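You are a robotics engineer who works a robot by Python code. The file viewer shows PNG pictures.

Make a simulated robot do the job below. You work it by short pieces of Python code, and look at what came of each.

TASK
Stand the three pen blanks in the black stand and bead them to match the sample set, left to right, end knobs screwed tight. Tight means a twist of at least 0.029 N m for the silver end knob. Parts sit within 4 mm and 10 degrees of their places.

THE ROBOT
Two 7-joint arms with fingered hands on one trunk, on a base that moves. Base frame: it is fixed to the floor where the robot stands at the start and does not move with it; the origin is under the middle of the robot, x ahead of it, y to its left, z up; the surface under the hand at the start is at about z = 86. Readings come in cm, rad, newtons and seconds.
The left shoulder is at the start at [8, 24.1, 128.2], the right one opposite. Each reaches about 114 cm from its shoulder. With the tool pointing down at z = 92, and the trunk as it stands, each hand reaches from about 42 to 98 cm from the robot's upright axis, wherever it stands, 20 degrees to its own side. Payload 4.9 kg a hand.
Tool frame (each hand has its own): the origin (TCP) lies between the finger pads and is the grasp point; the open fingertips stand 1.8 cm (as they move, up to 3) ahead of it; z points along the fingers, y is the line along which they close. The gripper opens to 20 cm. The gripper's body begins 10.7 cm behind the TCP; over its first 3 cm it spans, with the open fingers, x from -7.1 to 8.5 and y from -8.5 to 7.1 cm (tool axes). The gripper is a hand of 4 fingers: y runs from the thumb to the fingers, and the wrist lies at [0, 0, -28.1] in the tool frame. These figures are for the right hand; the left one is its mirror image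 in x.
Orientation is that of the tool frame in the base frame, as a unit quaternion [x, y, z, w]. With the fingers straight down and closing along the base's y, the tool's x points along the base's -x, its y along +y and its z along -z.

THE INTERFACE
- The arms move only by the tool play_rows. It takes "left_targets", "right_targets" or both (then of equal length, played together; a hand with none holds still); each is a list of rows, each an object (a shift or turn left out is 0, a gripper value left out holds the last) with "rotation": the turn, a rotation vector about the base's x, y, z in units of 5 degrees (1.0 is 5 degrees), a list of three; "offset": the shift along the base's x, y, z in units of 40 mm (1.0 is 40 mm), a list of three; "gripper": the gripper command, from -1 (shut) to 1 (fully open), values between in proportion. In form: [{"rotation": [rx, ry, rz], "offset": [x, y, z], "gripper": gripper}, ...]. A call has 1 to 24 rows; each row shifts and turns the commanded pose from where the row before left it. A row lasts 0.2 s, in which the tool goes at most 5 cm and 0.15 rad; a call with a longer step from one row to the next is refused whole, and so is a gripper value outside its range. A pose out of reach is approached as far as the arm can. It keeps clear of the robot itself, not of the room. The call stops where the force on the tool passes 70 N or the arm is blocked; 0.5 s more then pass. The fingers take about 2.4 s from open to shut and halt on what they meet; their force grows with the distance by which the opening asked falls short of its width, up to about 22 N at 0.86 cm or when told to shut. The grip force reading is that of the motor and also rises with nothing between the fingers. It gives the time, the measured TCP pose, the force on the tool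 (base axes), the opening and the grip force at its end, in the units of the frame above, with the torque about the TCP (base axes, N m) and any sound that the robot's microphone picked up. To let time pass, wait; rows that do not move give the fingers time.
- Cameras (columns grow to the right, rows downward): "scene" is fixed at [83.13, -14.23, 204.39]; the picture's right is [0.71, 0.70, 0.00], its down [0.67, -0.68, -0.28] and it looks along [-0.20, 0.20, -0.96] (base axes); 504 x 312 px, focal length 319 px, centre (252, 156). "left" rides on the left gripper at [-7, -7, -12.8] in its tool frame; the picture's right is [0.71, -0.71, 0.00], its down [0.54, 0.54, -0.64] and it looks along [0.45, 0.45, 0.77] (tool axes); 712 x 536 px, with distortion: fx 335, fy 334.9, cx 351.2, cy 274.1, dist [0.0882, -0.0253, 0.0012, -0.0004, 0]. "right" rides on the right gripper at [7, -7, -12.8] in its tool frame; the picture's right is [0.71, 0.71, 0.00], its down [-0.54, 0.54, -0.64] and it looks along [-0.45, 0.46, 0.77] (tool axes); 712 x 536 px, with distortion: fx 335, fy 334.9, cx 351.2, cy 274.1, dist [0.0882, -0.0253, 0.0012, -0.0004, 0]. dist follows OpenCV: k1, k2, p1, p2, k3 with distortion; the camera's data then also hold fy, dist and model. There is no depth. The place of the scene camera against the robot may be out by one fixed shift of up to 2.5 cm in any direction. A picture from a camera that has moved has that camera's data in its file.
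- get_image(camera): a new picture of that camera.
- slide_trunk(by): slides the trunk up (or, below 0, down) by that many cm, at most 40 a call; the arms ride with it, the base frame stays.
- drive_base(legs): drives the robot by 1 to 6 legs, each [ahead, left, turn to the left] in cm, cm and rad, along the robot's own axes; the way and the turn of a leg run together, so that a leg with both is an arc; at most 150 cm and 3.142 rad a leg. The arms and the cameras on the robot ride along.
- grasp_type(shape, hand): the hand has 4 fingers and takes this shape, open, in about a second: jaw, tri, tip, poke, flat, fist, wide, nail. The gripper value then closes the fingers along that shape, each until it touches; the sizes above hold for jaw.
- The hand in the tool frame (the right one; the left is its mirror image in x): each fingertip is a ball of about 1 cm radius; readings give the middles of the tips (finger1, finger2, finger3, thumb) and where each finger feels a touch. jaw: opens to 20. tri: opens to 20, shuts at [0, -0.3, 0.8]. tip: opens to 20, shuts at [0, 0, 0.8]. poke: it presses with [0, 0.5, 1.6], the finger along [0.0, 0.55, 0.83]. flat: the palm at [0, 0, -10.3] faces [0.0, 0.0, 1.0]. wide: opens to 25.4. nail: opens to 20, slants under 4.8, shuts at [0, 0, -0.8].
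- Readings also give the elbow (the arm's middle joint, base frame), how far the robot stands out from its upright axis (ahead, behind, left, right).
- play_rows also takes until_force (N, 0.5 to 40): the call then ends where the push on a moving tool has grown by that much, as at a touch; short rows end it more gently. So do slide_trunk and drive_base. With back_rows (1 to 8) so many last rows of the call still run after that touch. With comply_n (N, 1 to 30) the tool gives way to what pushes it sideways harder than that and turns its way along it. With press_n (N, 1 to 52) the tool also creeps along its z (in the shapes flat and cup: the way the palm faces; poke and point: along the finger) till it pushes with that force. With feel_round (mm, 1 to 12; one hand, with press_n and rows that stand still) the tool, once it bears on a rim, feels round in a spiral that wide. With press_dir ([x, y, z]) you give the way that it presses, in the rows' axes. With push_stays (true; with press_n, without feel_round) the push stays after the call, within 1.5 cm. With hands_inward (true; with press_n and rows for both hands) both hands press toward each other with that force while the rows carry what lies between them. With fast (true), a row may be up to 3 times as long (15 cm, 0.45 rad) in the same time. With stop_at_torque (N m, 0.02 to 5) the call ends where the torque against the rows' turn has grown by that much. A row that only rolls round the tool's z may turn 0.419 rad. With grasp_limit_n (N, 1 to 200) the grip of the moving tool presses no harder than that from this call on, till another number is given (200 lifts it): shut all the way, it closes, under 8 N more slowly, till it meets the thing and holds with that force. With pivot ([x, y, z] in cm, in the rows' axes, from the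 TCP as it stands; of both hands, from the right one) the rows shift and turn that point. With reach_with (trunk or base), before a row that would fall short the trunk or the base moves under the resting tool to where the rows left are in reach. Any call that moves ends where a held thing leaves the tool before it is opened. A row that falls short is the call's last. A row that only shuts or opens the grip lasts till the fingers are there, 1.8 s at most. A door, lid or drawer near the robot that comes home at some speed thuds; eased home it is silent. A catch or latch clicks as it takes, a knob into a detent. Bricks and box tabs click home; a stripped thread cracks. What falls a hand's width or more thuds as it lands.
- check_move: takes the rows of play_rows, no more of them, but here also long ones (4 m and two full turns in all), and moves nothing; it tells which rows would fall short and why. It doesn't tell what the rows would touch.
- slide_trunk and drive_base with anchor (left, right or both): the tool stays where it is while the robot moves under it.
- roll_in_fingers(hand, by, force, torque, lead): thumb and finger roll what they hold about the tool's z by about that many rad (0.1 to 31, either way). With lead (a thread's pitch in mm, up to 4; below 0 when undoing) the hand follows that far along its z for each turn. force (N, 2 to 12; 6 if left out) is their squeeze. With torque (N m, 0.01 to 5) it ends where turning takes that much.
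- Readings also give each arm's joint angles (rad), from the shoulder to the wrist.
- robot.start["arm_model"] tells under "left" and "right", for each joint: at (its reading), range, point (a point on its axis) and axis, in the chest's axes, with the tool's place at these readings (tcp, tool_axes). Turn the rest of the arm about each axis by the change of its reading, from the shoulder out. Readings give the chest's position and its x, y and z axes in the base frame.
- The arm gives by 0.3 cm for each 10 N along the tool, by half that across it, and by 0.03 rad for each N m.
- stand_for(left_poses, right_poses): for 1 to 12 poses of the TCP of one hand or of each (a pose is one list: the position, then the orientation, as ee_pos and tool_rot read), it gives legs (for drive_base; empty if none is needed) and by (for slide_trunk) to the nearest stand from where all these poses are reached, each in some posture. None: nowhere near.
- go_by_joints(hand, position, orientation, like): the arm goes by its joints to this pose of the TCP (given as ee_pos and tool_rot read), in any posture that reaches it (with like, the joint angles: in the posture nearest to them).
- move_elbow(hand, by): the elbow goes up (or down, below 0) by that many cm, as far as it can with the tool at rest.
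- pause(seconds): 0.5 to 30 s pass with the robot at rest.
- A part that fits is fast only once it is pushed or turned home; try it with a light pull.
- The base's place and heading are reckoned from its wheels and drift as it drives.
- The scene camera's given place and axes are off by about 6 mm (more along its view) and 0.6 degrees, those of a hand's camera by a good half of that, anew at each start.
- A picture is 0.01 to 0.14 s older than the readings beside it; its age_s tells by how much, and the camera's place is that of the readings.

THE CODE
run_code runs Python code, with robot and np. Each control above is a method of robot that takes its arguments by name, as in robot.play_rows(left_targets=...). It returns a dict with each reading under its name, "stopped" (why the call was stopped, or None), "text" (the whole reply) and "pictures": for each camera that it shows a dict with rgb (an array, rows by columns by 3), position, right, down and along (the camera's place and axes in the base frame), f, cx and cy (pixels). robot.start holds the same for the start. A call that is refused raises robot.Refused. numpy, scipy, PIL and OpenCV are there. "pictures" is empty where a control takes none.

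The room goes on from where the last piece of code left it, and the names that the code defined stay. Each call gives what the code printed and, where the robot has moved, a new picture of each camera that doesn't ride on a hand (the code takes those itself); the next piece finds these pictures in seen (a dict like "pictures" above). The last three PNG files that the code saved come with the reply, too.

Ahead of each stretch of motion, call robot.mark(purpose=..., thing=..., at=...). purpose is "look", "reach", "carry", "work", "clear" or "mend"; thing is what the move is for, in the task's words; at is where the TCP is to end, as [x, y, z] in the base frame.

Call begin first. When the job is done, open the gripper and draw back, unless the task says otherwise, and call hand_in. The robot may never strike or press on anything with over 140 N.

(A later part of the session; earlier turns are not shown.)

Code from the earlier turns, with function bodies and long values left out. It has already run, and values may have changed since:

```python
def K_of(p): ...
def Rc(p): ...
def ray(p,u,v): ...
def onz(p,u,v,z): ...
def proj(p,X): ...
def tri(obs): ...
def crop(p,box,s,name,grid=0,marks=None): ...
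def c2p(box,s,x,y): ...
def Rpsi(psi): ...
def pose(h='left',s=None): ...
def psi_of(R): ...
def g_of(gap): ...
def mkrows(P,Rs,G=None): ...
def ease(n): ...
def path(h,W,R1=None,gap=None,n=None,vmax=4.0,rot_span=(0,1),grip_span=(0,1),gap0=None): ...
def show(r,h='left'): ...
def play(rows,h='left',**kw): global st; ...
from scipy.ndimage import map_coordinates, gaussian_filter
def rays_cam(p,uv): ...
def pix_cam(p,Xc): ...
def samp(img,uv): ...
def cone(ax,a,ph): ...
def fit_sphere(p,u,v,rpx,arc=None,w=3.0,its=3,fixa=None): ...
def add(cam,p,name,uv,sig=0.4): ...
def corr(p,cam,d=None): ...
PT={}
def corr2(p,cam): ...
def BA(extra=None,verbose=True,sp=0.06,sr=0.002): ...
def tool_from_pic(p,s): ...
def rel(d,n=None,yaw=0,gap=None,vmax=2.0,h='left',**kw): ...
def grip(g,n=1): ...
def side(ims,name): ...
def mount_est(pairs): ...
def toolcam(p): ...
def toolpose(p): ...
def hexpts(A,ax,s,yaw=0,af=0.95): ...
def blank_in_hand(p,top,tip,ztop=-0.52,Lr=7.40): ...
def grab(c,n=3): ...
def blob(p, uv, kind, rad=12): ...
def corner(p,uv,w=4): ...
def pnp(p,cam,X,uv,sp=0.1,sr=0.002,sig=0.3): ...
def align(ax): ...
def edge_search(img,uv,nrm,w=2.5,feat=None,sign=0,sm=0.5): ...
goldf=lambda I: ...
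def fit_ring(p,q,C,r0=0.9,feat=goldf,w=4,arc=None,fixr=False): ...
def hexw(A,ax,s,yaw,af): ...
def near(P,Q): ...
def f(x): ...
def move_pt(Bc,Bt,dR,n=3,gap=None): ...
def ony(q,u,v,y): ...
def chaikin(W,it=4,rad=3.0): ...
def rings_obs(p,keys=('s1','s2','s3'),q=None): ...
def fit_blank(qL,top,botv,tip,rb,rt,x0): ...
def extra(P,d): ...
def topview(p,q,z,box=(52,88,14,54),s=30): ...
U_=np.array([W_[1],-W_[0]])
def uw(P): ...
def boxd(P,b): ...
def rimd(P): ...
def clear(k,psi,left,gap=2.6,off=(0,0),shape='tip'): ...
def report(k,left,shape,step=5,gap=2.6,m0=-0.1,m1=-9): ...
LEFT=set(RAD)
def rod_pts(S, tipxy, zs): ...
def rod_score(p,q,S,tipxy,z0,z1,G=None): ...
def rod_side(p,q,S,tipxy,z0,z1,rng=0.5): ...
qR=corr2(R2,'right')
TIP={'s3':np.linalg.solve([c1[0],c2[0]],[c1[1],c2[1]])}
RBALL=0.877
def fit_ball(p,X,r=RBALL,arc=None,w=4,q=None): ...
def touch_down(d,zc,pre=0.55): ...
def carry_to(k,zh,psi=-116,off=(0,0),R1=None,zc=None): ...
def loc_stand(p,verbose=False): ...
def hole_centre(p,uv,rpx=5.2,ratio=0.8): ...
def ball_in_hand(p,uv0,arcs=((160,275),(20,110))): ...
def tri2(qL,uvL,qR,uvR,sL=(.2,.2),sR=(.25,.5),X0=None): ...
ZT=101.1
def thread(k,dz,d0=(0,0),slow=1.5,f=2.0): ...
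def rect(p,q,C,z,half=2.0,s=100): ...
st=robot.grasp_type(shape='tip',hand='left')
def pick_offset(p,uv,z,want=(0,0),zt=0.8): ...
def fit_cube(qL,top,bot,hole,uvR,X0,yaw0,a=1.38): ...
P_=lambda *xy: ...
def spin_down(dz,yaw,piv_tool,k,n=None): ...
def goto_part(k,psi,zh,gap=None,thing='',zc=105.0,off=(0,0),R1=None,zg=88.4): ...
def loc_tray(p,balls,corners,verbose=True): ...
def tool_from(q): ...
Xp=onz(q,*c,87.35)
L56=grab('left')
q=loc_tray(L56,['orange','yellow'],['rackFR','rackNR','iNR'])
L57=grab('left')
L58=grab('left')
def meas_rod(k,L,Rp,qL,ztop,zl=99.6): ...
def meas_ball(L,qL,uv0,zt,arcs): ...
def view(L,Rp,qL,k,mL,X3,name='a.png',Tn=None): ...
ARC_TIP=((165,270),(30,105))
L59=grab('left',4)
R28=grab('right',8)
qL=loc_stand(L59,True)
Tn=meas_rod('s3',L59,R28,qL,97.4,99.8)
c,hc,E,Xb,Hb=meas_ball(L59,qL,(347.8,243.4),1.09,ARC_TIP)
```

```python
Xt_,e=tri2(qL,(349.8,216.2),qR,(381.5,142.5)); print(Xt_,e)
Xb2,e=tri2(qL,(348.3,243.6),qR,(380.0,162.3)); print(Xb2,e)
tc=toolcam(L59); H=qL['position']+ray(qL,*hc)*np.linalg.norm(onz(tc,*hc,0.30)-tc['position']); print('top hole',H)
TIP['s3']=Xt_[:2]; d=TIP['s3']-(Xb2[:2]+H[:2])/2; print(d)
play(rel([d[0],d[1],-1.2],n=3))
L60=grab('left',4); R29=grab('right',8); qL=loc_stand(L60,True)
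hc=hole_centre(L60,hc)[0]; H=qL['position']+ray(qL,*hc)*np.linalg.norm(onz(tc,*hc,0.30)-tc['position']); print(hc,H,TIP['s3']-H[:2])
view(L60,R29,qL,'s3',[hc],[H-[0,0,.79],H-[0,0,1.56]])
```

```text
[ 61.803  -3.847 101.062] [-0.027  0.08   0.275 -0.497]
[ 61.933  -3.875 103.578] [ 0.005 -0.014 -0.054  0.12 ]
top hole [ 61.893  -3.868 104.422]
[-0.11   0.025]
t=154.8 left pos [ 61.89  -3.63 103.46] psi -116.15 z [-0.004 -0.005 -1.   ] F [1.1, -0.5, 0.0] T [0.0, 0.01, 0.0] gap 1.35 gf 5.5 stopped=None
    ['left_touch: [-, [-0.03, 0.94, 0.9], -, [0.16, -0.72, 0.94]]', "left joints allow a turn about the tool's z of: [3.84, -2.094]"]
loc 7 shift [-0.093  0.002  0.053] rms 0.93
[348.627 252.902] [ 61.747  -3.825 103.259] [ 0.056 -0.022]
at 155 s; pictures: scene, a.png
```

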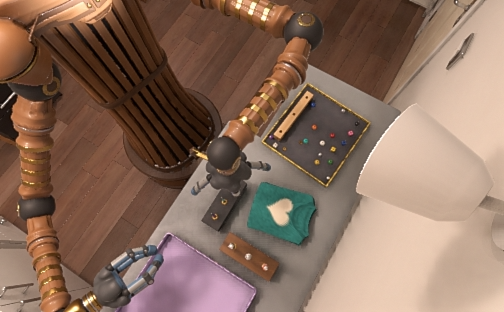

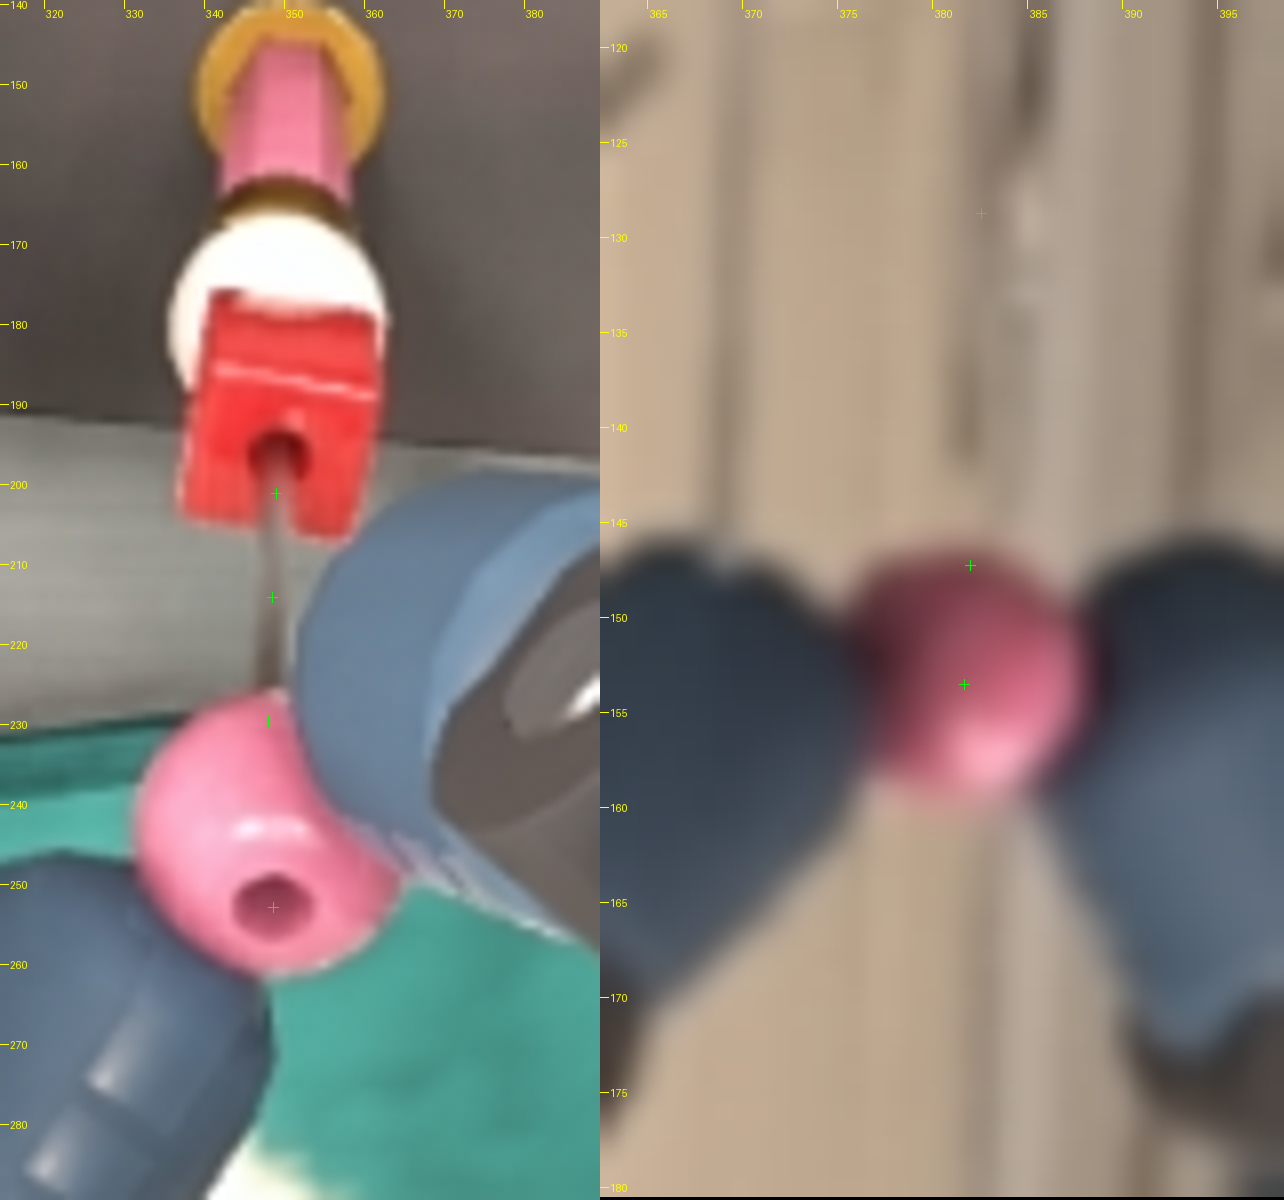

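```python
thread('s3',4.0,(0.02,-0.02),f=2.5)
L61=grab('left'); R30=grab('right',4)
side([crop(L61,(315,180,390,310),7,None,10),crop(R30,(355,70,415,160),10,None,10)],'a.png')
def report(k,left,shape,step=5,gap=2.6,m0=-0.1,m1=-9,norim=True):
    global rimd
    s=''
    for psi in range(-205,-25,step):
        a,b=clear(k,psi,left,gap=gap,shape=shape)
        if norim and shape=='tip':
            old=rimd; rimd=lambda P:np.full(len(P),9.); _,b=clear(k,psi,left,gap=gap,shape=shape); rimd=old
        if a[0]>m0 and b[0]>m1: s+=f" {psi}:{a[0]}/{b[0]}{'' if b[0]>0.3 else b[1]}"
    print(k,shape,s)
left=set(LEFT)
for k in ['orange','blue','ycube','teal']:
    report(k,left,'tip',m1=0.0); left.discard(k)
```

```text
t=157.2 left pos [61.87 -3.59 99.47] psi -116.15 z [-0.003 -0.002 -1.   ] F [0.1, -0.1, -0.5] T [0.0, -0.02, 0.01] gap 1.36 gf 5.4 stopped=None
    ['left_touch: [-, [-0.11, 0.93, 0.9], -, [0.13, -0.68, 0.97]]', "left joints allow a turn about the tool's z of: [3.84, -1.92]"]
orange tip  -90:3.0/0.4 -85:3.1/1.7 -80:3.3/2.1 -75:3.4/2.5 -70:3.4/3.0 -65:3.4/2.3 -60:3.4/1.6 -55:3.5/0.6
blue tip  -185:0.4/1.3 -180:0.6/2.0 -175:0.8/1.9 -170:0.8/2.2 -165:0.6/1.9 -160:0.4/0.9
ycube tip  -205:0.9/5.0 -200:0.9/4.5 -195:0.9/3.8 -190:0.9/3.3 -185:0.9/2.8 -180:1.0/2.5 -175:1.0/2.2 -170:1.1/1.6 -165:1.0/0.6 -140:1.0/0.3gold2 -135:1.0/1.3 -130:1.1/2.4 -125:1.2/3.3 -120:1.2/3.4 -115:1.0/2.5 -110:0.9/1.7 -105:0.7/1.0 -100:0.6/0.3pcube -80:0.5/0.5 -75:0.4/1.7 -70:0.4/0.6 -45:1.0/1.1 -40:1.1/2.1 -35:1.0/3.1 -30:1.0/4.1
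teal tip  -110:0.1/0.7 -105:0.0/1.7
at 157 s; pictures: scene, a.png
```

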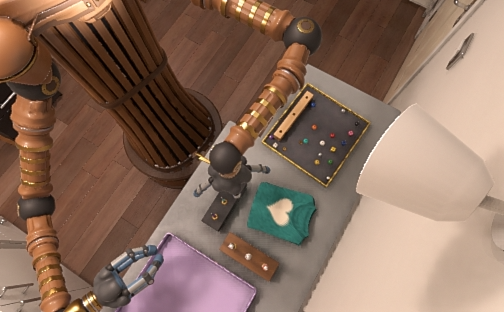

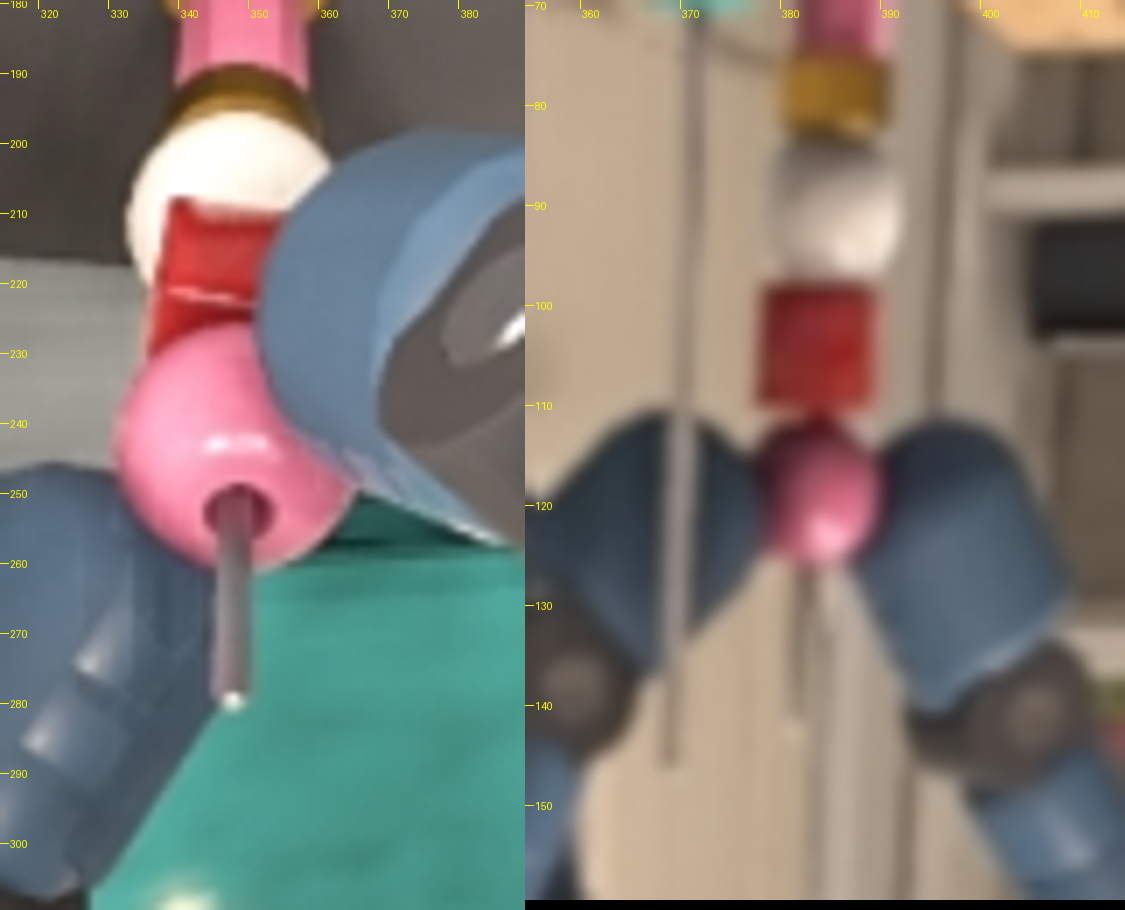

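```python
def release(thing,gap=2.6):
    p,R=pose(); robot.mark(purpose='clear',thing=thing,at=[float(p[0]),float(p[1]),105.5]); play(grip(g_of(gap)))
def pick_ball(k,thing,zc=88.4,arc=[(65,295)],want=(0,0),zt=1.05,limit=5):
    L=grab('left'); c,E,e=fit_ball(L,PT[k],arc=arc); X,d=pick_offset(L,c,87.35,want=want,zt=zt); print('fit',c,round(e,2),X,'map',PT[k],'d',d)
    ims=[crop(L,(315,180,390,280),6,None,10,marks=np.r_[E[::4],[c]])]
    if np.linalg.norm(d[:2])>0.6 or e>0.5: side(ims,'a.png'); print('CHECK'); return
    touch_down(d,zc); L=grab('left'); ims.append(crop(L,(315,200,390,300),6,None,10))
    if st['left_ee_pos'][2]>zc+0.3: side(ims,'a.png'); print('CHECK height'); return
    play(grip(-1),grasp_limit_n=limit)
    robot.mark(purpose='carry',thing=thing,at=[*map(float,TIP[DEST]),101.0])
    play([{'offset':[0,0,0.9/4]}]*3); L=grab('left'); ims.append(crop(L,(315,200,390,300),6,None,10)); side(ims,'a.png'); LEFT.discard(k); return L
release('pink round bead')
L62=grab('left'); R31=grab('right',4)
goto_part('orange',-86,91.5,thing='orange round bead')
DEST='s3'; L63=pick_ball('orange','orange round bead')
```

```text
t=158.7 left pos [61.86 -3.6  99.49] psi -116.24 z [-0.004 -0.005 -1.   ] F [0.6, -0.1, -0.1] T [0.02, 0.0, -0.01] gap 2.58 gf 0.1 stopped=None
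    ['left_mean force: [0.15, 0.14, -0.02]', 'right_mean force: [0.1, -0.03, 0.14]', "left joints allow a turn about the tool's z of: [3.84, -2.094]"]
18
t=162.8 left pos [66.51 35.64 91.56] psi -85.79 z [-0.004 -0.002 -1.   ] F [-1.3, 0.2, -0.3] T [0.04, -0.01, -0.02] gap 2.58 gf 0.0 stopped=None
    ["left joints allow a turn about the tool's z of: [3.84, -2.269]"]
fit [350.653 215.052] 0.12 [66.335 35.553 87.35 ] map [66.482 35.591 87.326] d [-0.033  0.051 -3.057]
t=165.3 left pos [66.44 35.7  88.44] psi -85.79 z [-0.004 -0.002 -1.   ] F [0.4, 0.1, 1.7] T [0.02, 0.01, 0.0] gap 2.54 gf 0.1 stopped=stopped in row 8 (left hand): the force on the tool changed by as much as was asked; the commanded pose now lies on the row's line, as far along as the tool got
    ['left_touch: [-, [-0.16, 1.92, 1.94], -, -]', "left joints allow a turn about the tool's z of: [3.84, -2.269]", "stopped in row 8 (left hand): the force on the tool changed by as much as was asked; the commanded pose now lies on the row's line, as far along as the tool got"]
t=167.2 left pos [66.37 35.52 88.51] psi -85.79 z [-0.004 -0.002 -1.   ] F [0.5, 0.7, 1.5] T [0.04, 0.05, -0.01] gap 1.25 gf 4.7 stopped=None
    ['left_mean force: [0.04, -0.07, 1.71]', 'left_touch: [-, [-0.05, 0.8, 0.99], -, [0.06, -0.84, 1.02]]', 'right_mean force: [-0.08, 0.03, -0.17]', "left joints allow a turn about the tool's z of: [3.84, -2.269]"]
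t=168.3 left pos [66.35 35.53 90.93] psi -85.79 z [-0.004 -0.002 -1.   ] F [1.0, -0.2, -0.2] T [0.03, 0.0, 0.02] gap 1.25 gf 5.5 stopped=None
    ['left_touch: [-, [-0.13, 0.74, 1.05], -, [0.15, -0.79, 0.99]]', "left joints allow a turn about the tool's z of: [3.84, -2.269]"]
at 168 s; pictures: scene, a.png
```

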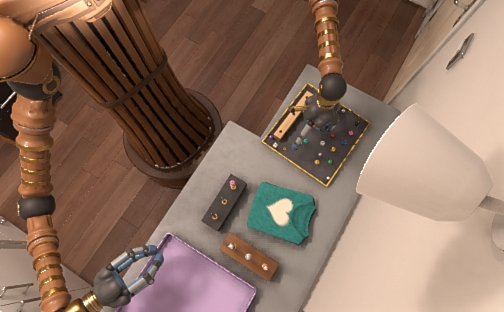

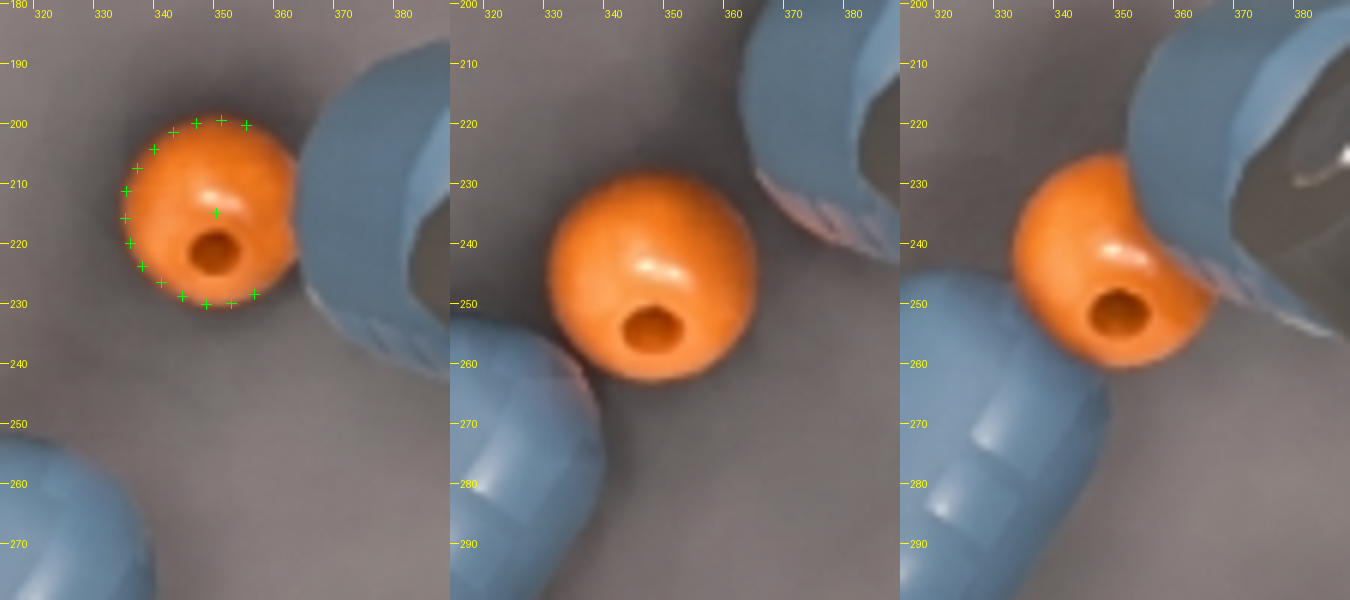

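```python
ZT=101.07
def tip_px(L,uv,rad=5):
    u,v=int(round(uv[0])),int(round(uv[1])); g=L['rgb'].astype(float).min(2); h=gaussian_filter(g,0.8)-gaussian_filter(g,2.5)
    w=h[v-rad:v+rad+1,u-rad:u+rad+1]; j,i=np.unravel_index(w.argmax(),w.shape); u+=i-rad; v+=j-rad
    m=np.clip(h[v-2:v+3,u-2:u+3],0,None); yy,xx=np.mgrid[-2:3,-2:3]; return np.array([u+(m*xx).sum()/m.sum(),v+(m*yy).sum()/m.sum()]),w.max()
def tip_from(L,k,rad=7):
    q=loc_stand(L); uv,s=tip_px(L,proj(q,np.r_[TIP[k],ZT]),rad); X=onz(q,*uv,ZT); print('tip px',uv,round(s),X,'right px',proj(qR,X)); return X[:2],uv
def top_hole(L,qL,uv0,zt):
    hc=hole_centre(L,uv0)[0]; tc=toolcam(L); return hc,qL['position']+ray(qL,*hc)*np.linalg.norm(onz(tc,*hc,zt)-tc['position'])
TIP['s3']=tip_from(L62,'s3')[0]
carry_to('s3',104.5)
L64=grab('left',4); R32=grab('right',8); qL=loc_stand(L64,True)
T2,tuv=tip_from(L64,'s3',4)
hc,H=top_hole(L64,qL,(351,251.8),0.33); print(hc,H,TIP['s3']-H[:2],T2-H[:2])
view(L64,R32,qL,'s3',[hc,tuv],[H-[0,0,.79],H-[0,0,1.56]])
```

```text
tip px [346.898 277.951] 50 [ 61.757  -3.807 101.07 ] right px [382.128 142.045]
t=172.9 left pos [ 61.72  -3.7  104.78] psi -116.15 z [ 0.006  0.006 -1.   ] F [-0.9, 0.6, -0.1] T [-0.02, -0.01, 0.03] gap 1.13 gf 5.2 stopped=None
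    ['left_touch: [-, [-0.04, 0.77, 1.02], -, [0.12, -0.82, 1.03]]', "left joints allow a turn about the tool's z of: [3.84, -2.094]"]
loc 7 shift [-0.087 -0.041  0.009] rms 0.99
tip px [351.075 219.778] 37 [ 61.809  -3.793 101.07 ] right px [381.725 142.035]
[350.57  252.463] [ 61.703  -3.874 104.307] [0.054 0.066] [0.106 0.081]
at 173 s; pictures: scene, a.png
```

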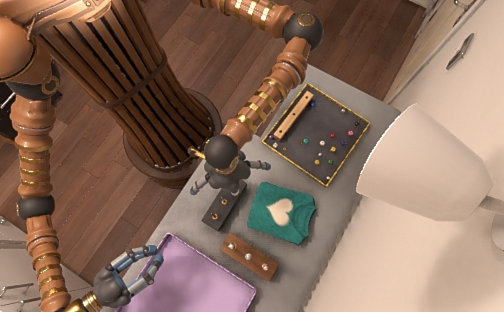

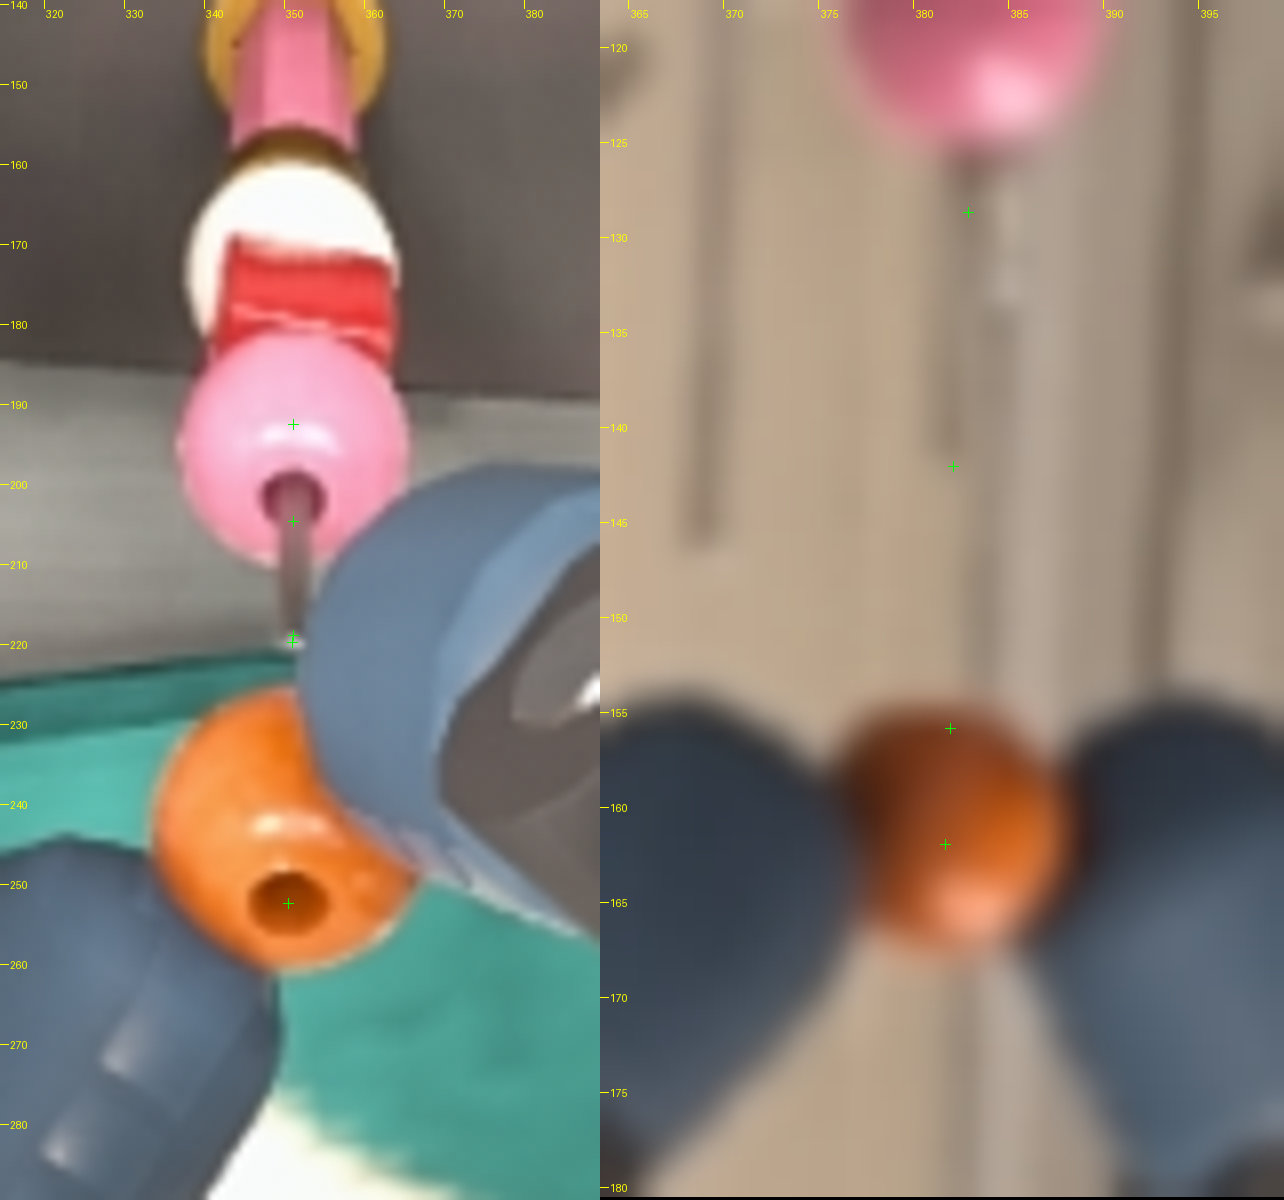

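```python
def thread(k,dz,d0=(0,0),gap0=0.5,f=2.5):
    # gap0: height of the bead's underside over the rod tip
    lean=(PT[k][:2]-TIP[k])/11.7; rows=[]; done=0
    if gap0>0.8:
        n=2; a=gap0-0.5
        rows+=[{'offset':[d0[0]*w/4,d0[1]*w/4,-a/n/4]} for w in (0.7,0.3)]; done=a; d0=(0,0)
    slow=min(1.5,dz-done); n=int(np.ceil(slow/0.3))
    for i in range(n): rows.append({'offset':[(d0[0] if i==0 else 0)/4,(d0[1] if i==0 else 0)/4,-slow/n/4]})
    rest=dz-done-slow
    if rest>0.02:
        m=int(np.ceil(rest/0.5))
        for i in range(m): rows.append({'offset':[lean[0]*rest/m/4,lean[1]*rest/m/4,-rest/m/4]})
    return play(rows,until_force=f)
TIP['s3']=(TIP['s3']+T2)/2
thread('s3',3.35,(0.08,0.07),gap0=1.55)
L65=grab('left'); R33=grab('right',4)
side([crop(L65,(315,180,390,310),7,None,10),crop(R33,(355,70,415,160),10,None,10)],'a.png')
```

```text
t=175.1 left pos [ 61.71  -3.51 101.34] psi -116.15 z [ 0.006  0.006 -1.   ] F [-0.7, 0.6, -0.1] T [0.05, 0.0, 0.03] gap 1.13 gf 5.1 stopped=None
    ['left_touch: [-, [0.02, 0.86, 1.06], -, [0.08, -0.79, 1.01]]', "left joints allow a turn about the tool's z of: [3.84, -2.094]"]
at 175 s; pictures: scene, a.png
```

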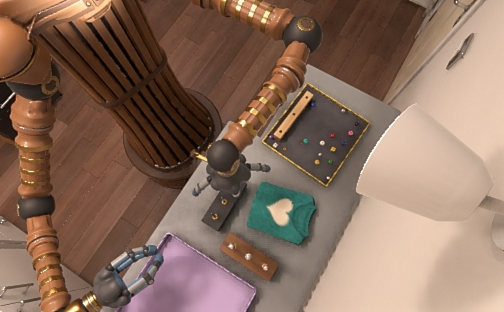

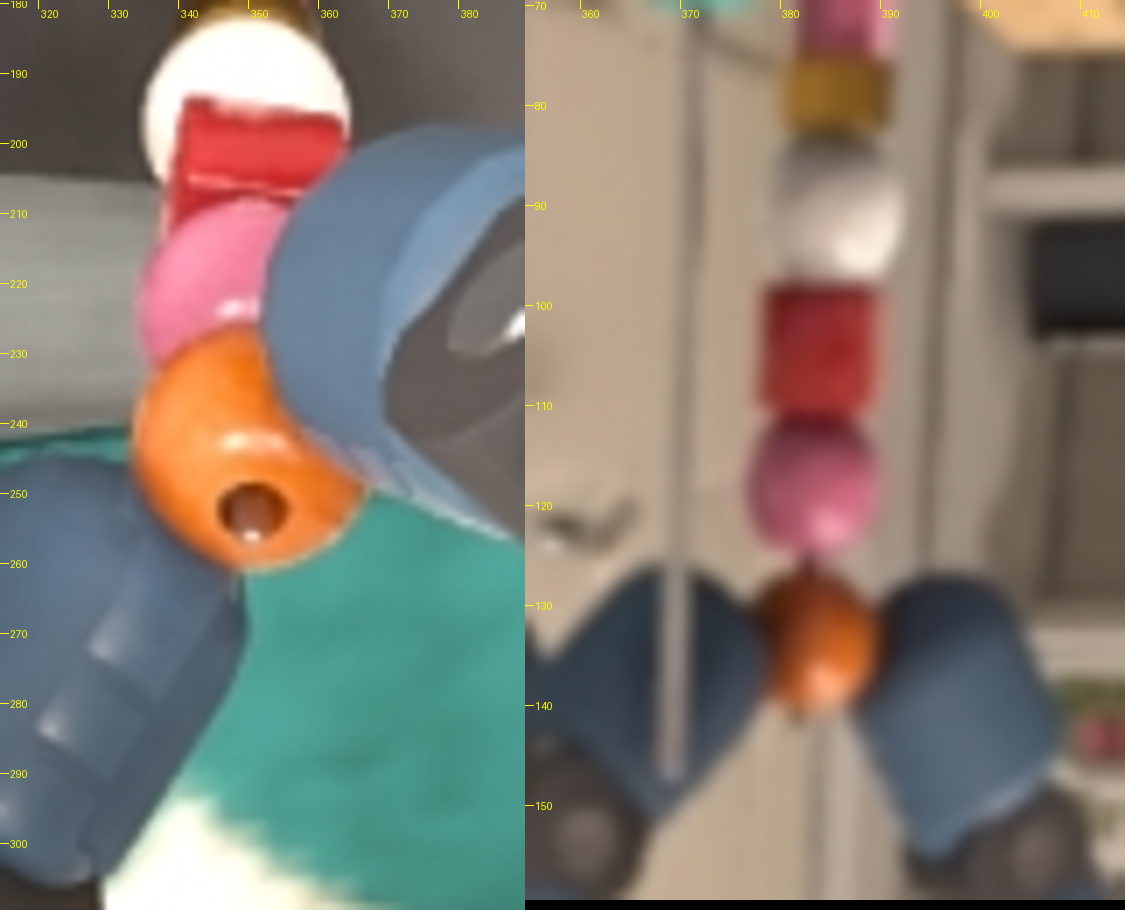

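```python
release('orange round bead')
L66=grab('left'); R34=grab('right',4)
TIP['s2']=tip_from(L64,'s2',9)[0]
goto_part('blue',-170,92.0,thing='blue round bead')
DEST='s2'; L67=pick_ball('blue','blue round bead',arc=[(60,200),(255,300)])
```

```text
t=176.6 left pos [ 61.76  -3.54 101.36] psi -116.15 z [ 0.006  0.006 -1.   ] F [-0.2, 0.0, -0.8] T [0.01, -0.01, 0.02] gap 2.49 gf 0.0 stopped=None
    ['left_mean force: [-0.22, 0.07, -0.02]', 'right_mean force: [0.04, 0.22, -0.09]', "left joints allow a turn about the tool's z of: [3.84, -2.094]"]
tip px [234.783 209.886] 18 [ 63.284  -9.965 101.07 ] right px [368.595 146.294]
19
t=181.3 left pos [59.91 42.26 91.92] psi -170.02 z [-0.008 -0.005 -1.   ] F [0.1, 1.4, 0.3] T [-0.03, 0.01, -0.03] gap 2.49 gf 0.1 stopped=None
    ["left joints allow a turn about the tool's z of: [2.269, -3.84]"]
fit [354.491 204.291] 0.18 [59.679 42.622 87.35 ] map [59.781 42.447 87.337] d [-0.236  0.465 -3.44 ]
t=184.1 left pos [59.5  42.71 88.57] psi -170.02 z [-0.008 -0.005 -1.   ] F [-0.7, -1.2, 0.2] T [0.03, 0.04, -0.01] gap 2.61 gf 0.0 stopped=stopped in row 8 (left hand): the force on the tool changed by as much as was asked; the commanded pose now lies on the row's line, as far along as the tool got
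    ["left joints allow a turn about the tool's z of: [2.269, -3.84]", "stopped in row 8 (left hand): the force on the tool changed by as much as was asked; the commanded pose now lies on the row's line, as far along as the tool got"]
t=185.4 left pos [59.49 42.71 88.59] psi -170.02 z [-0.008 -0.005 -1.   ] F [0.1, 0.7, 0.9] T [-0.04, -0.01, 0.02] gap 1.07 gf 4.8 stopped=None
    ['left_mean force: [-0.01, -0.26, 0.88]', 'left_touch: [-, [0.08, 0.78, 0.98], -, [-0.03, -0.77, 1.02]]', 'right_mean force: [-0.1, 0.28, 0.22]', "left joints allow a turn about the tool's z of: [2.269, -3.84]"]
t=186.5 left pos [59.63 42.65 91.04] psi -170.02 z [-0.008 -0.005 -1.   ] F [-0.2, -0.7, -1.5] T [-0.01, 0.01, -0.04] gap 0.92 gf 5.4 stopped=None
    ['left_touch: [-, [0.06, 0.82, 1.15], -, [0.02, -0.83, 1.02]]', "left joints allow a turn about the tool's z of: [2.269, -3.84]"]
at 186 s; pictures: scene, a.png
```

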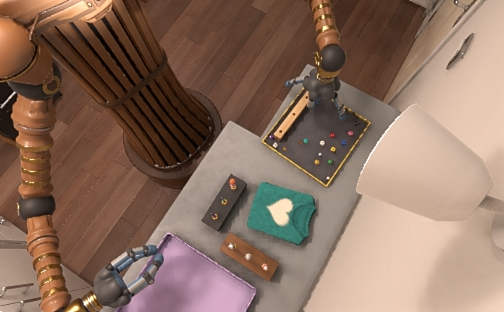

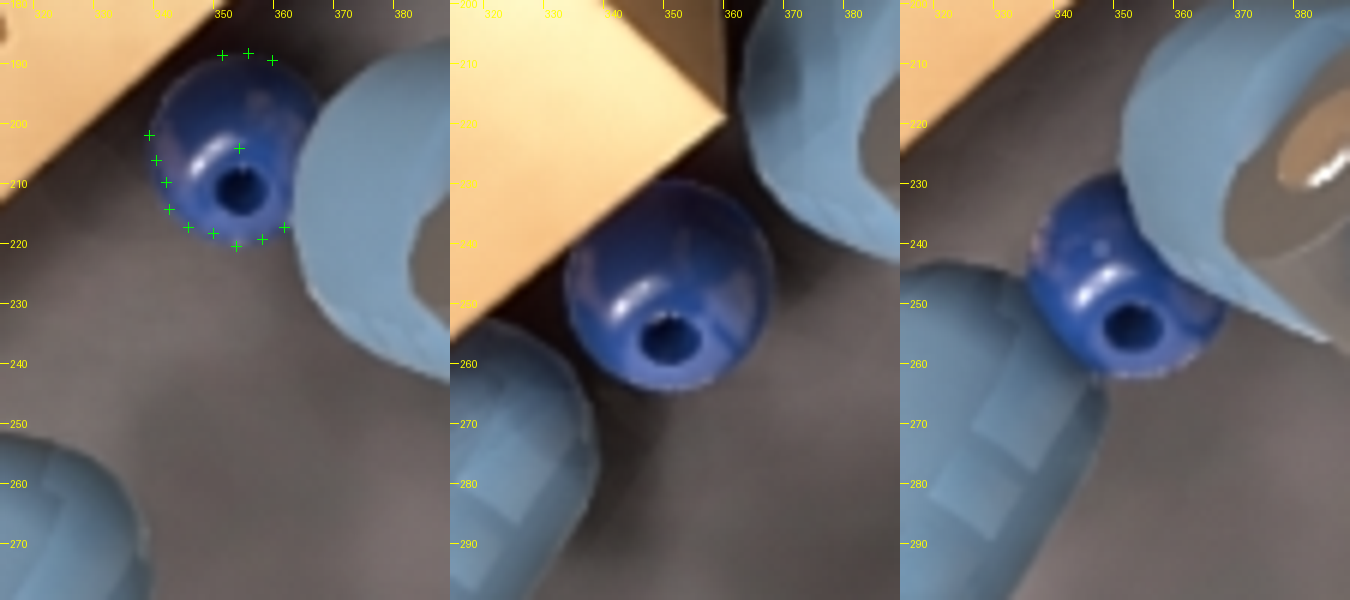

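```python
def hover_meas(k,huv,zt=0.33,name='a.png'):
    L=grab('left',4); Rp=grab('right',8); qL=loc_stand(L,True)
    T2,tuv=tip_from(L,k,4)
    hc,H=top_hole(L,qL,huv,zt); print('hole',hc,H,'d(old tip)',TIP[k]-H[:2],'d(new tip)',T2-H[:2],'gap',H[2]-1.56-ZT)
    view(L,Rp,qL,k,[hc,tuv],[H-[0,0,.79],H-[0,0,1.56]],name=name); return L,Rp,qL,T2,H
carry_to('s2',104.6,off=-Rpsi(-116).apply([0.1,0,0])[:2])
L68,R35,qL,T2,H=hover_meas('s2',(353.3,254))
```

```text
t=191.9 left pos [ 63.22  -9.99 104.63] psi -115.99 z [-0.001  0.006 -1.   ] F [0.6, 0.4, -0.2] T [-0.03, -0.01, 0.03] gap 0.93 gf 4.7 stopped=None
    ['left_touch: [-, [0.05, 0.76, 0.99], -, [-0.05, -0.86, 0.94]]', "left joints allow a turn about the tool's z of: [3.84, -2.269]"]
loc 7 shift [-0.01   0.009  0.01 ] rms 0.77
tip px [351.33  219.173] 18 [ 63.224  -9.992 101.07 ] right px [369.111 146.319]
hole [353.377 253.936] [ 63.2    -9.931 104.341] d(old tip) [ 0.085 -0.034] d(new tip) [ 0.024 -0.06 ] gap 1.7114458067348295
at 192 s; pictures: scene, a.png
```

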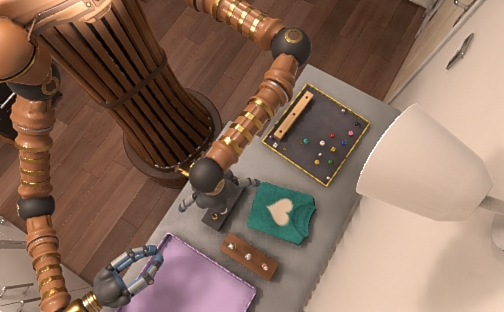

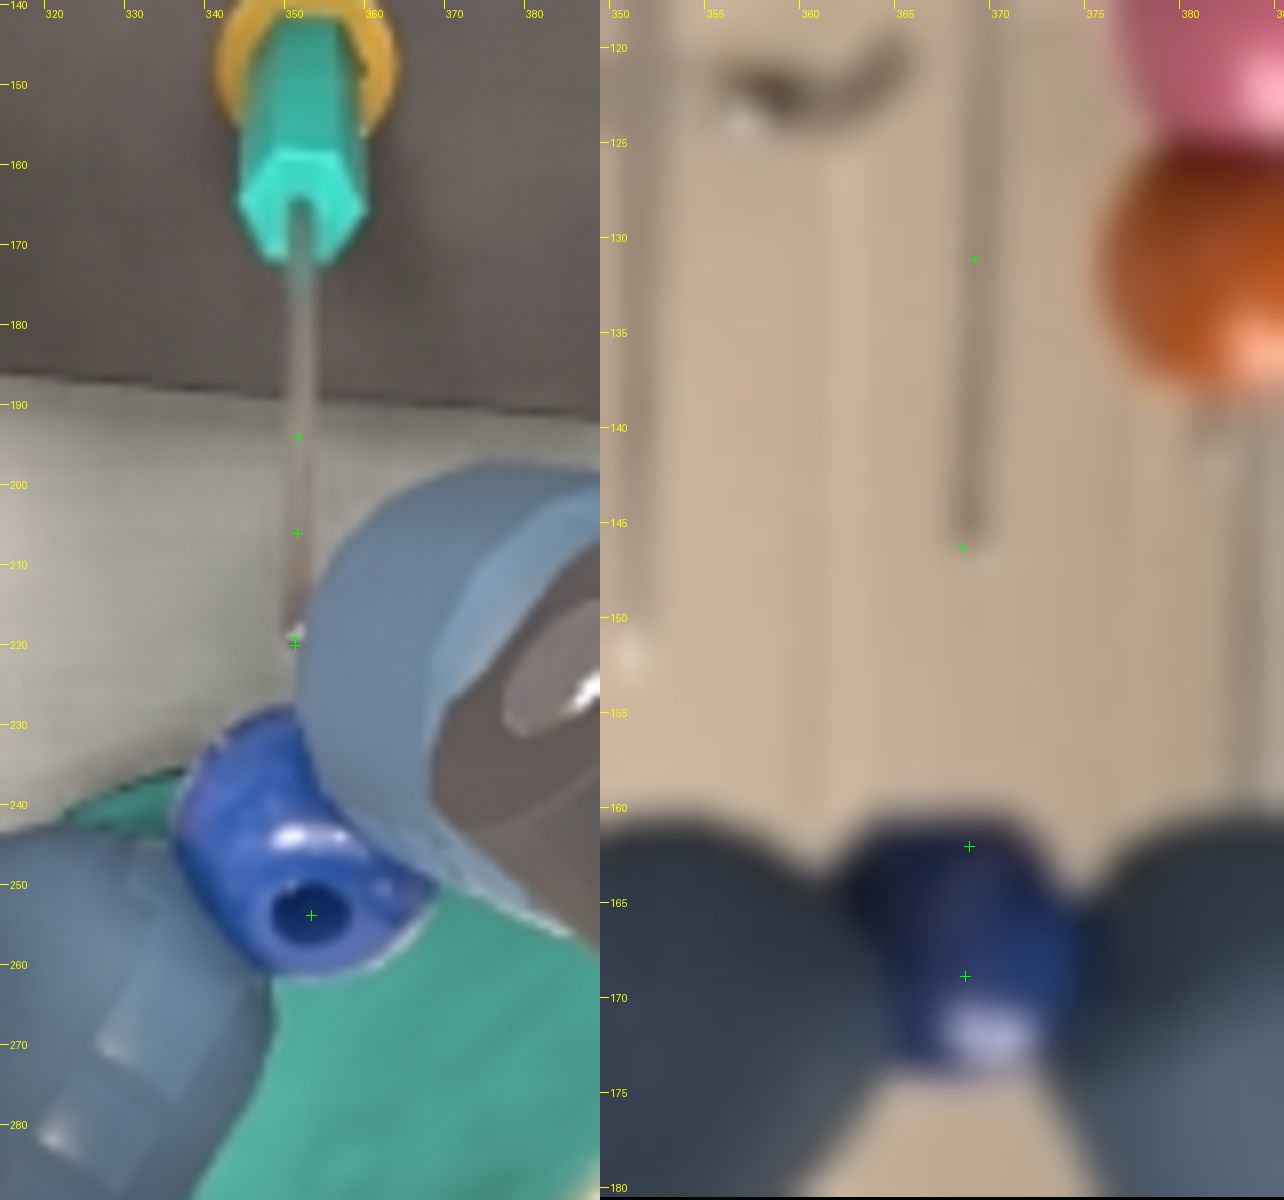

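```python
print(tri2(qL,(353.38,253.9),qR,(367.6,174.6)))
TIP['s2']=(TIP['s2']+T2)/2
thread('s2',8.4,(-0.08,-0.09),gap0=1.45)
L69=grab('left'); R36=grab('right',4)
side([crop(L69,(315,190,390,340),7,None,10),crop(R36,(345,50,405,160),9,None,10)],'a.png')
```

```text
(array([ 63.311,  -9.89 , 104.181]), array([-0.012,  0.029,  0.101, -0.243]))
t=196.1 left pos [62.89 -9.85 96.11] psi -115.99 z [-0.001  0.006 -1.   ] F [-1.3, 0.1, -0.2] T [0.01, -0.01, 0.01] gap 0.92 gf 5.1 stopped=None
    ['left_touch: [-, [0.1, 0.83, 1.03], -, [0.07, -0.83, 1.01]]', "left joints allow a turn about the tool's z of: [3.84, -2.094]"]
at 196 s; pictures: scene, a.png
```

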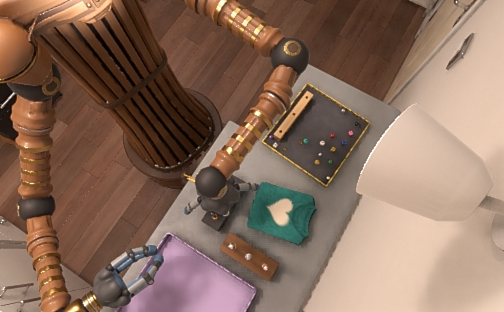

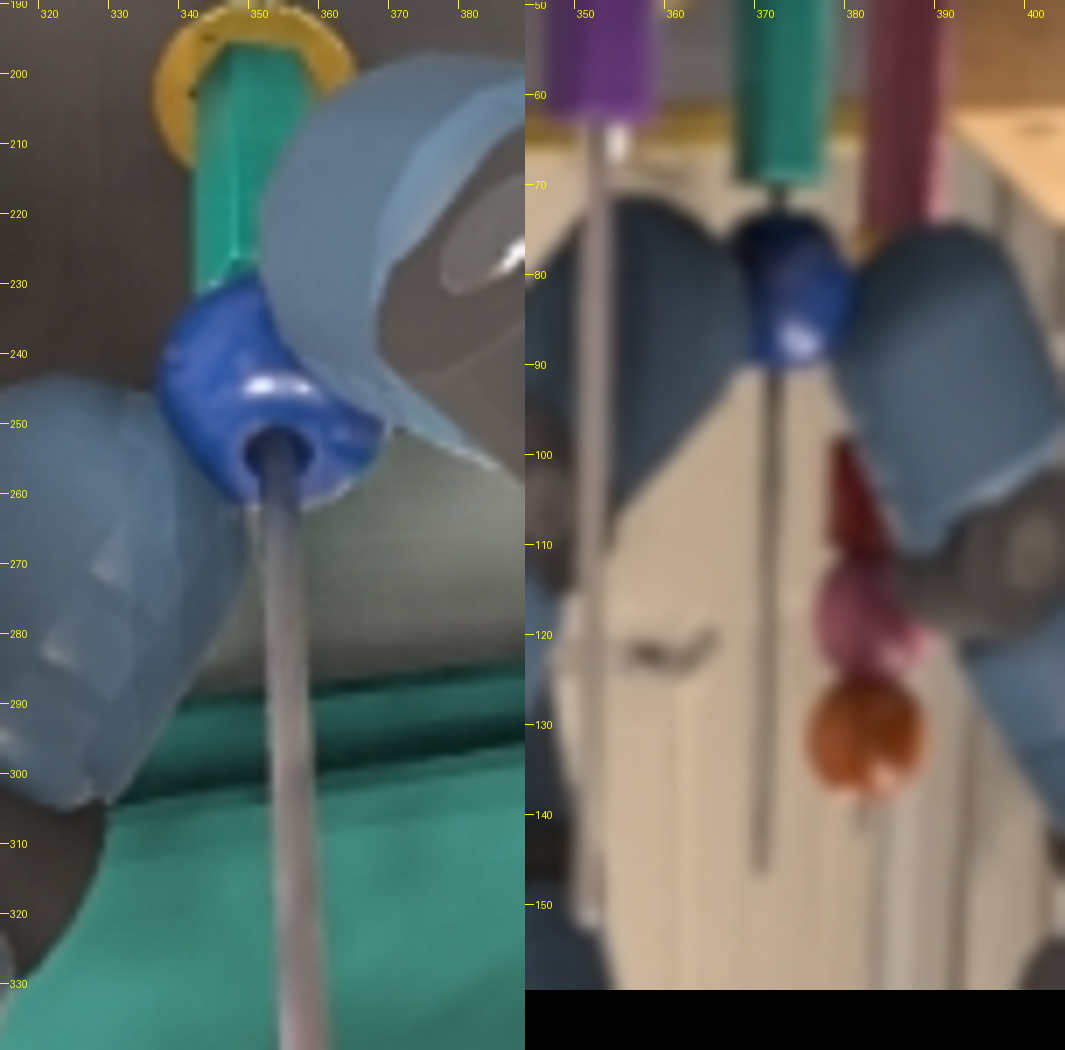

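```python
release('blue round bead')
L70=grab('left'); R37=grab('right',4)
TIP['s2']=np.array([63.05,-9.75]); TIP['s2']=tip_from(L70,'s2',12)[0]
goto_part('ycube',-70,91.5,thing='yellow cube bead',gap=2.4)
L71=grab('left'); q=corr(L71,'left')
hc=hole_centre(L71,proj(q,np.r_[PT['ycube'][:2],87.95]),rpx=4.4,ratio=.85)[0]; X,d=pick_offset(L71,hc,87.95); print(hc,X,d)
side([crop(L71,(300,170,400,280),7,None,10,marks=[hc]),crop(L70,(320,330,400,420),7,None,10)],'a.png')
```

```text
t=197.6 left pos [62.87 -9.85 96.14] psi -115.99 z [-0.001  0.006 -1.   ] F [0.2, 0.3, 0.4] T [0.01, 0.01, 0.0] gap 2.56 gf 0.1 stopped=None
    ['left_mean force: [0.11, -0.09, 0.19]', 'right_mean force: [0.12, 0.03, 0.05]', "left joints allow a turn about the tool's z of: [3.84, -2.094]"]
tip px [357.032 342.62 ] 53 [ 62.964  -9.706 101.07 ] right px [371.447 146.109]
21
t=202.2 left pos [77.74 33.6  91.62] psi -69.80 z [-0.003 -0.    -1.   ] F [0.2, -0.5, 0.0] T [0.03, 0.0, -0.01] gap 2.45 gf 0.0 stopped=None
    ["left joints allow a turn about the tool's z of: [3.84, -2.094]"]
[351.847 221.555] [77.6   33.696 87.95 ] [-0.04   0.193 -2.828]
at 202 s; pictures: scene, a.png
```

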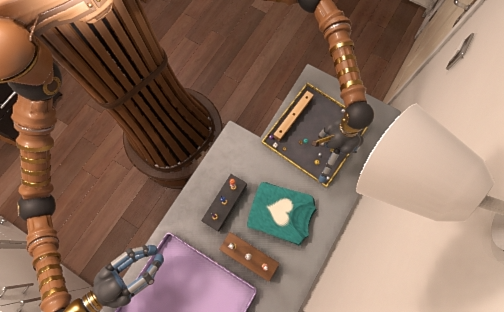

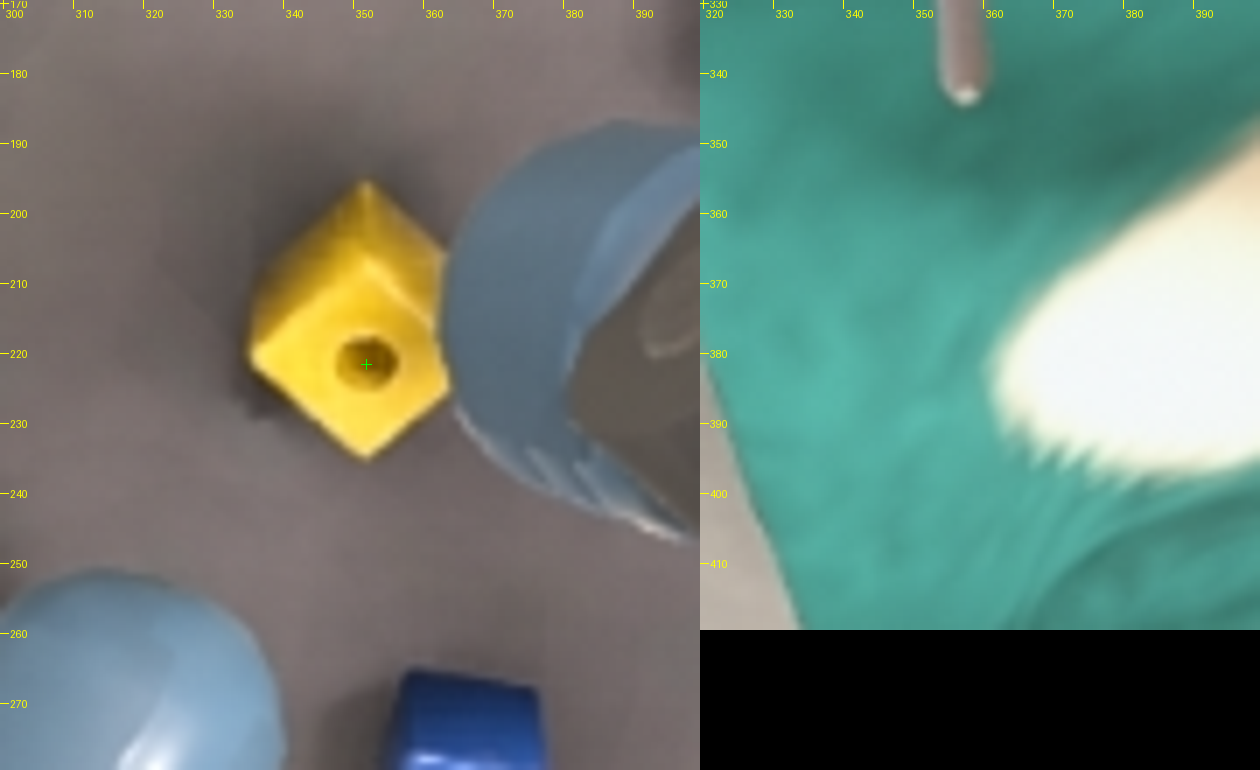

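```python
touch_down(d,88.4)
assert st['left_ee_pos'][2]<88.75
play(grip(-1),grasp_limit_n=6)
robot.mark(purpose='carry',thing='yellow cube bead',at=[63.0,-9.7,98])
play([{'offset':[0,0,0.9/4]}]*3); LEFT.discard('ycube')
L72=grab('left'); crop(L72,(315,200,390,300),7,'b.png',10)
assert st['stopped'] is None
carry_to('s2',104.7,psi=-75.8)
L73,R38,qL,T2,H=hover_meas('s2',(351,251),zt=0.45)
```

```text
t=204.6 left pos [77.71 33.95 88.42] psi -69.80 z [-0.003 -0.    -1.   ] F [0.1, -0.6, -0.5] T [-0.03, -0.01, -0.02] gap 2.43 gf 0.0 stopped=stopped in row 7 (left hand): the force on the tool changed by as much as was asked; the commanded pose now lies on the row's line, as far along as the tool got
    ["left joints allow a turn about the tool's z of: [3.84, -2.094]", "stopped in row 7 (left hand): the force on the tool changed by as much as was asked; the commanded pose now lies on the row's line, as far along as the tool got"]
t=205.6 left pos [77.72 33.96 88.41] psi -69.80 z [-0.003 -0.    -1.   ] F [0.6, -1.1, -0.1] T [0.01, 0.01, 0.01] gap 1.03 gf 5.8 stopped=None
    ['left_mean force: [0.05, -0.08, 0.35]', 'left_touch: [-, [-0.05, 0.74, 0.72], -, [0.03, -0.68, 0.81]]', 'right_mean force: [0.01, -0.04, -0.06]', "left joints allow a turn about the tool's z of: [3.84, -2.094]"]
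t=207.3 left pos [77.67 33.9  91.21] psi -69.80 z [-0.003 -0.    -1.   ] F [-0.1, -0.3, -0.2] T [-0.01, -0.01, 0.05] gap 0.84 gf 6.3 stopped=None
    ['left_touch: [-, [-0.03, 0.79, 0.76], -, [-0.01, -0.61, 0.8]]', "left joints allow a turn about the tool's z of: [3.84, -2.094]"]
t=211.8 left pos [ 63.01  -9.86 104.61] psi -75.62 z [ 0.002  0.006 -1.   ] F [-0.2, 0.5, 0.2] T [0.02, 0.0, -0.04] gap 0.84 gf 6.1 stopped=None
    ['left_touch: [-, [-0.03, 0.78, 0.83], -, [0.01, -0.61, 0.78]]', "left joints allow a turn about the tool's z of: [4.538, -1.396]"]
loc 5 shift [ 0.088 -0.04   0.042] rms 0.12
tip px [348.764 218.034] 15 [ 62.997  -9.995 101.07 ] right px [371.08  146.336]
hole [349.74  250.611] [ 62.951  -9.967 104.131] d(old tip) [0.014 0.261] d(new tip) [ 0.046 -0.028] gap 1.5012446859701498
at 212 s; pictures: scene, b.png, a.png
```

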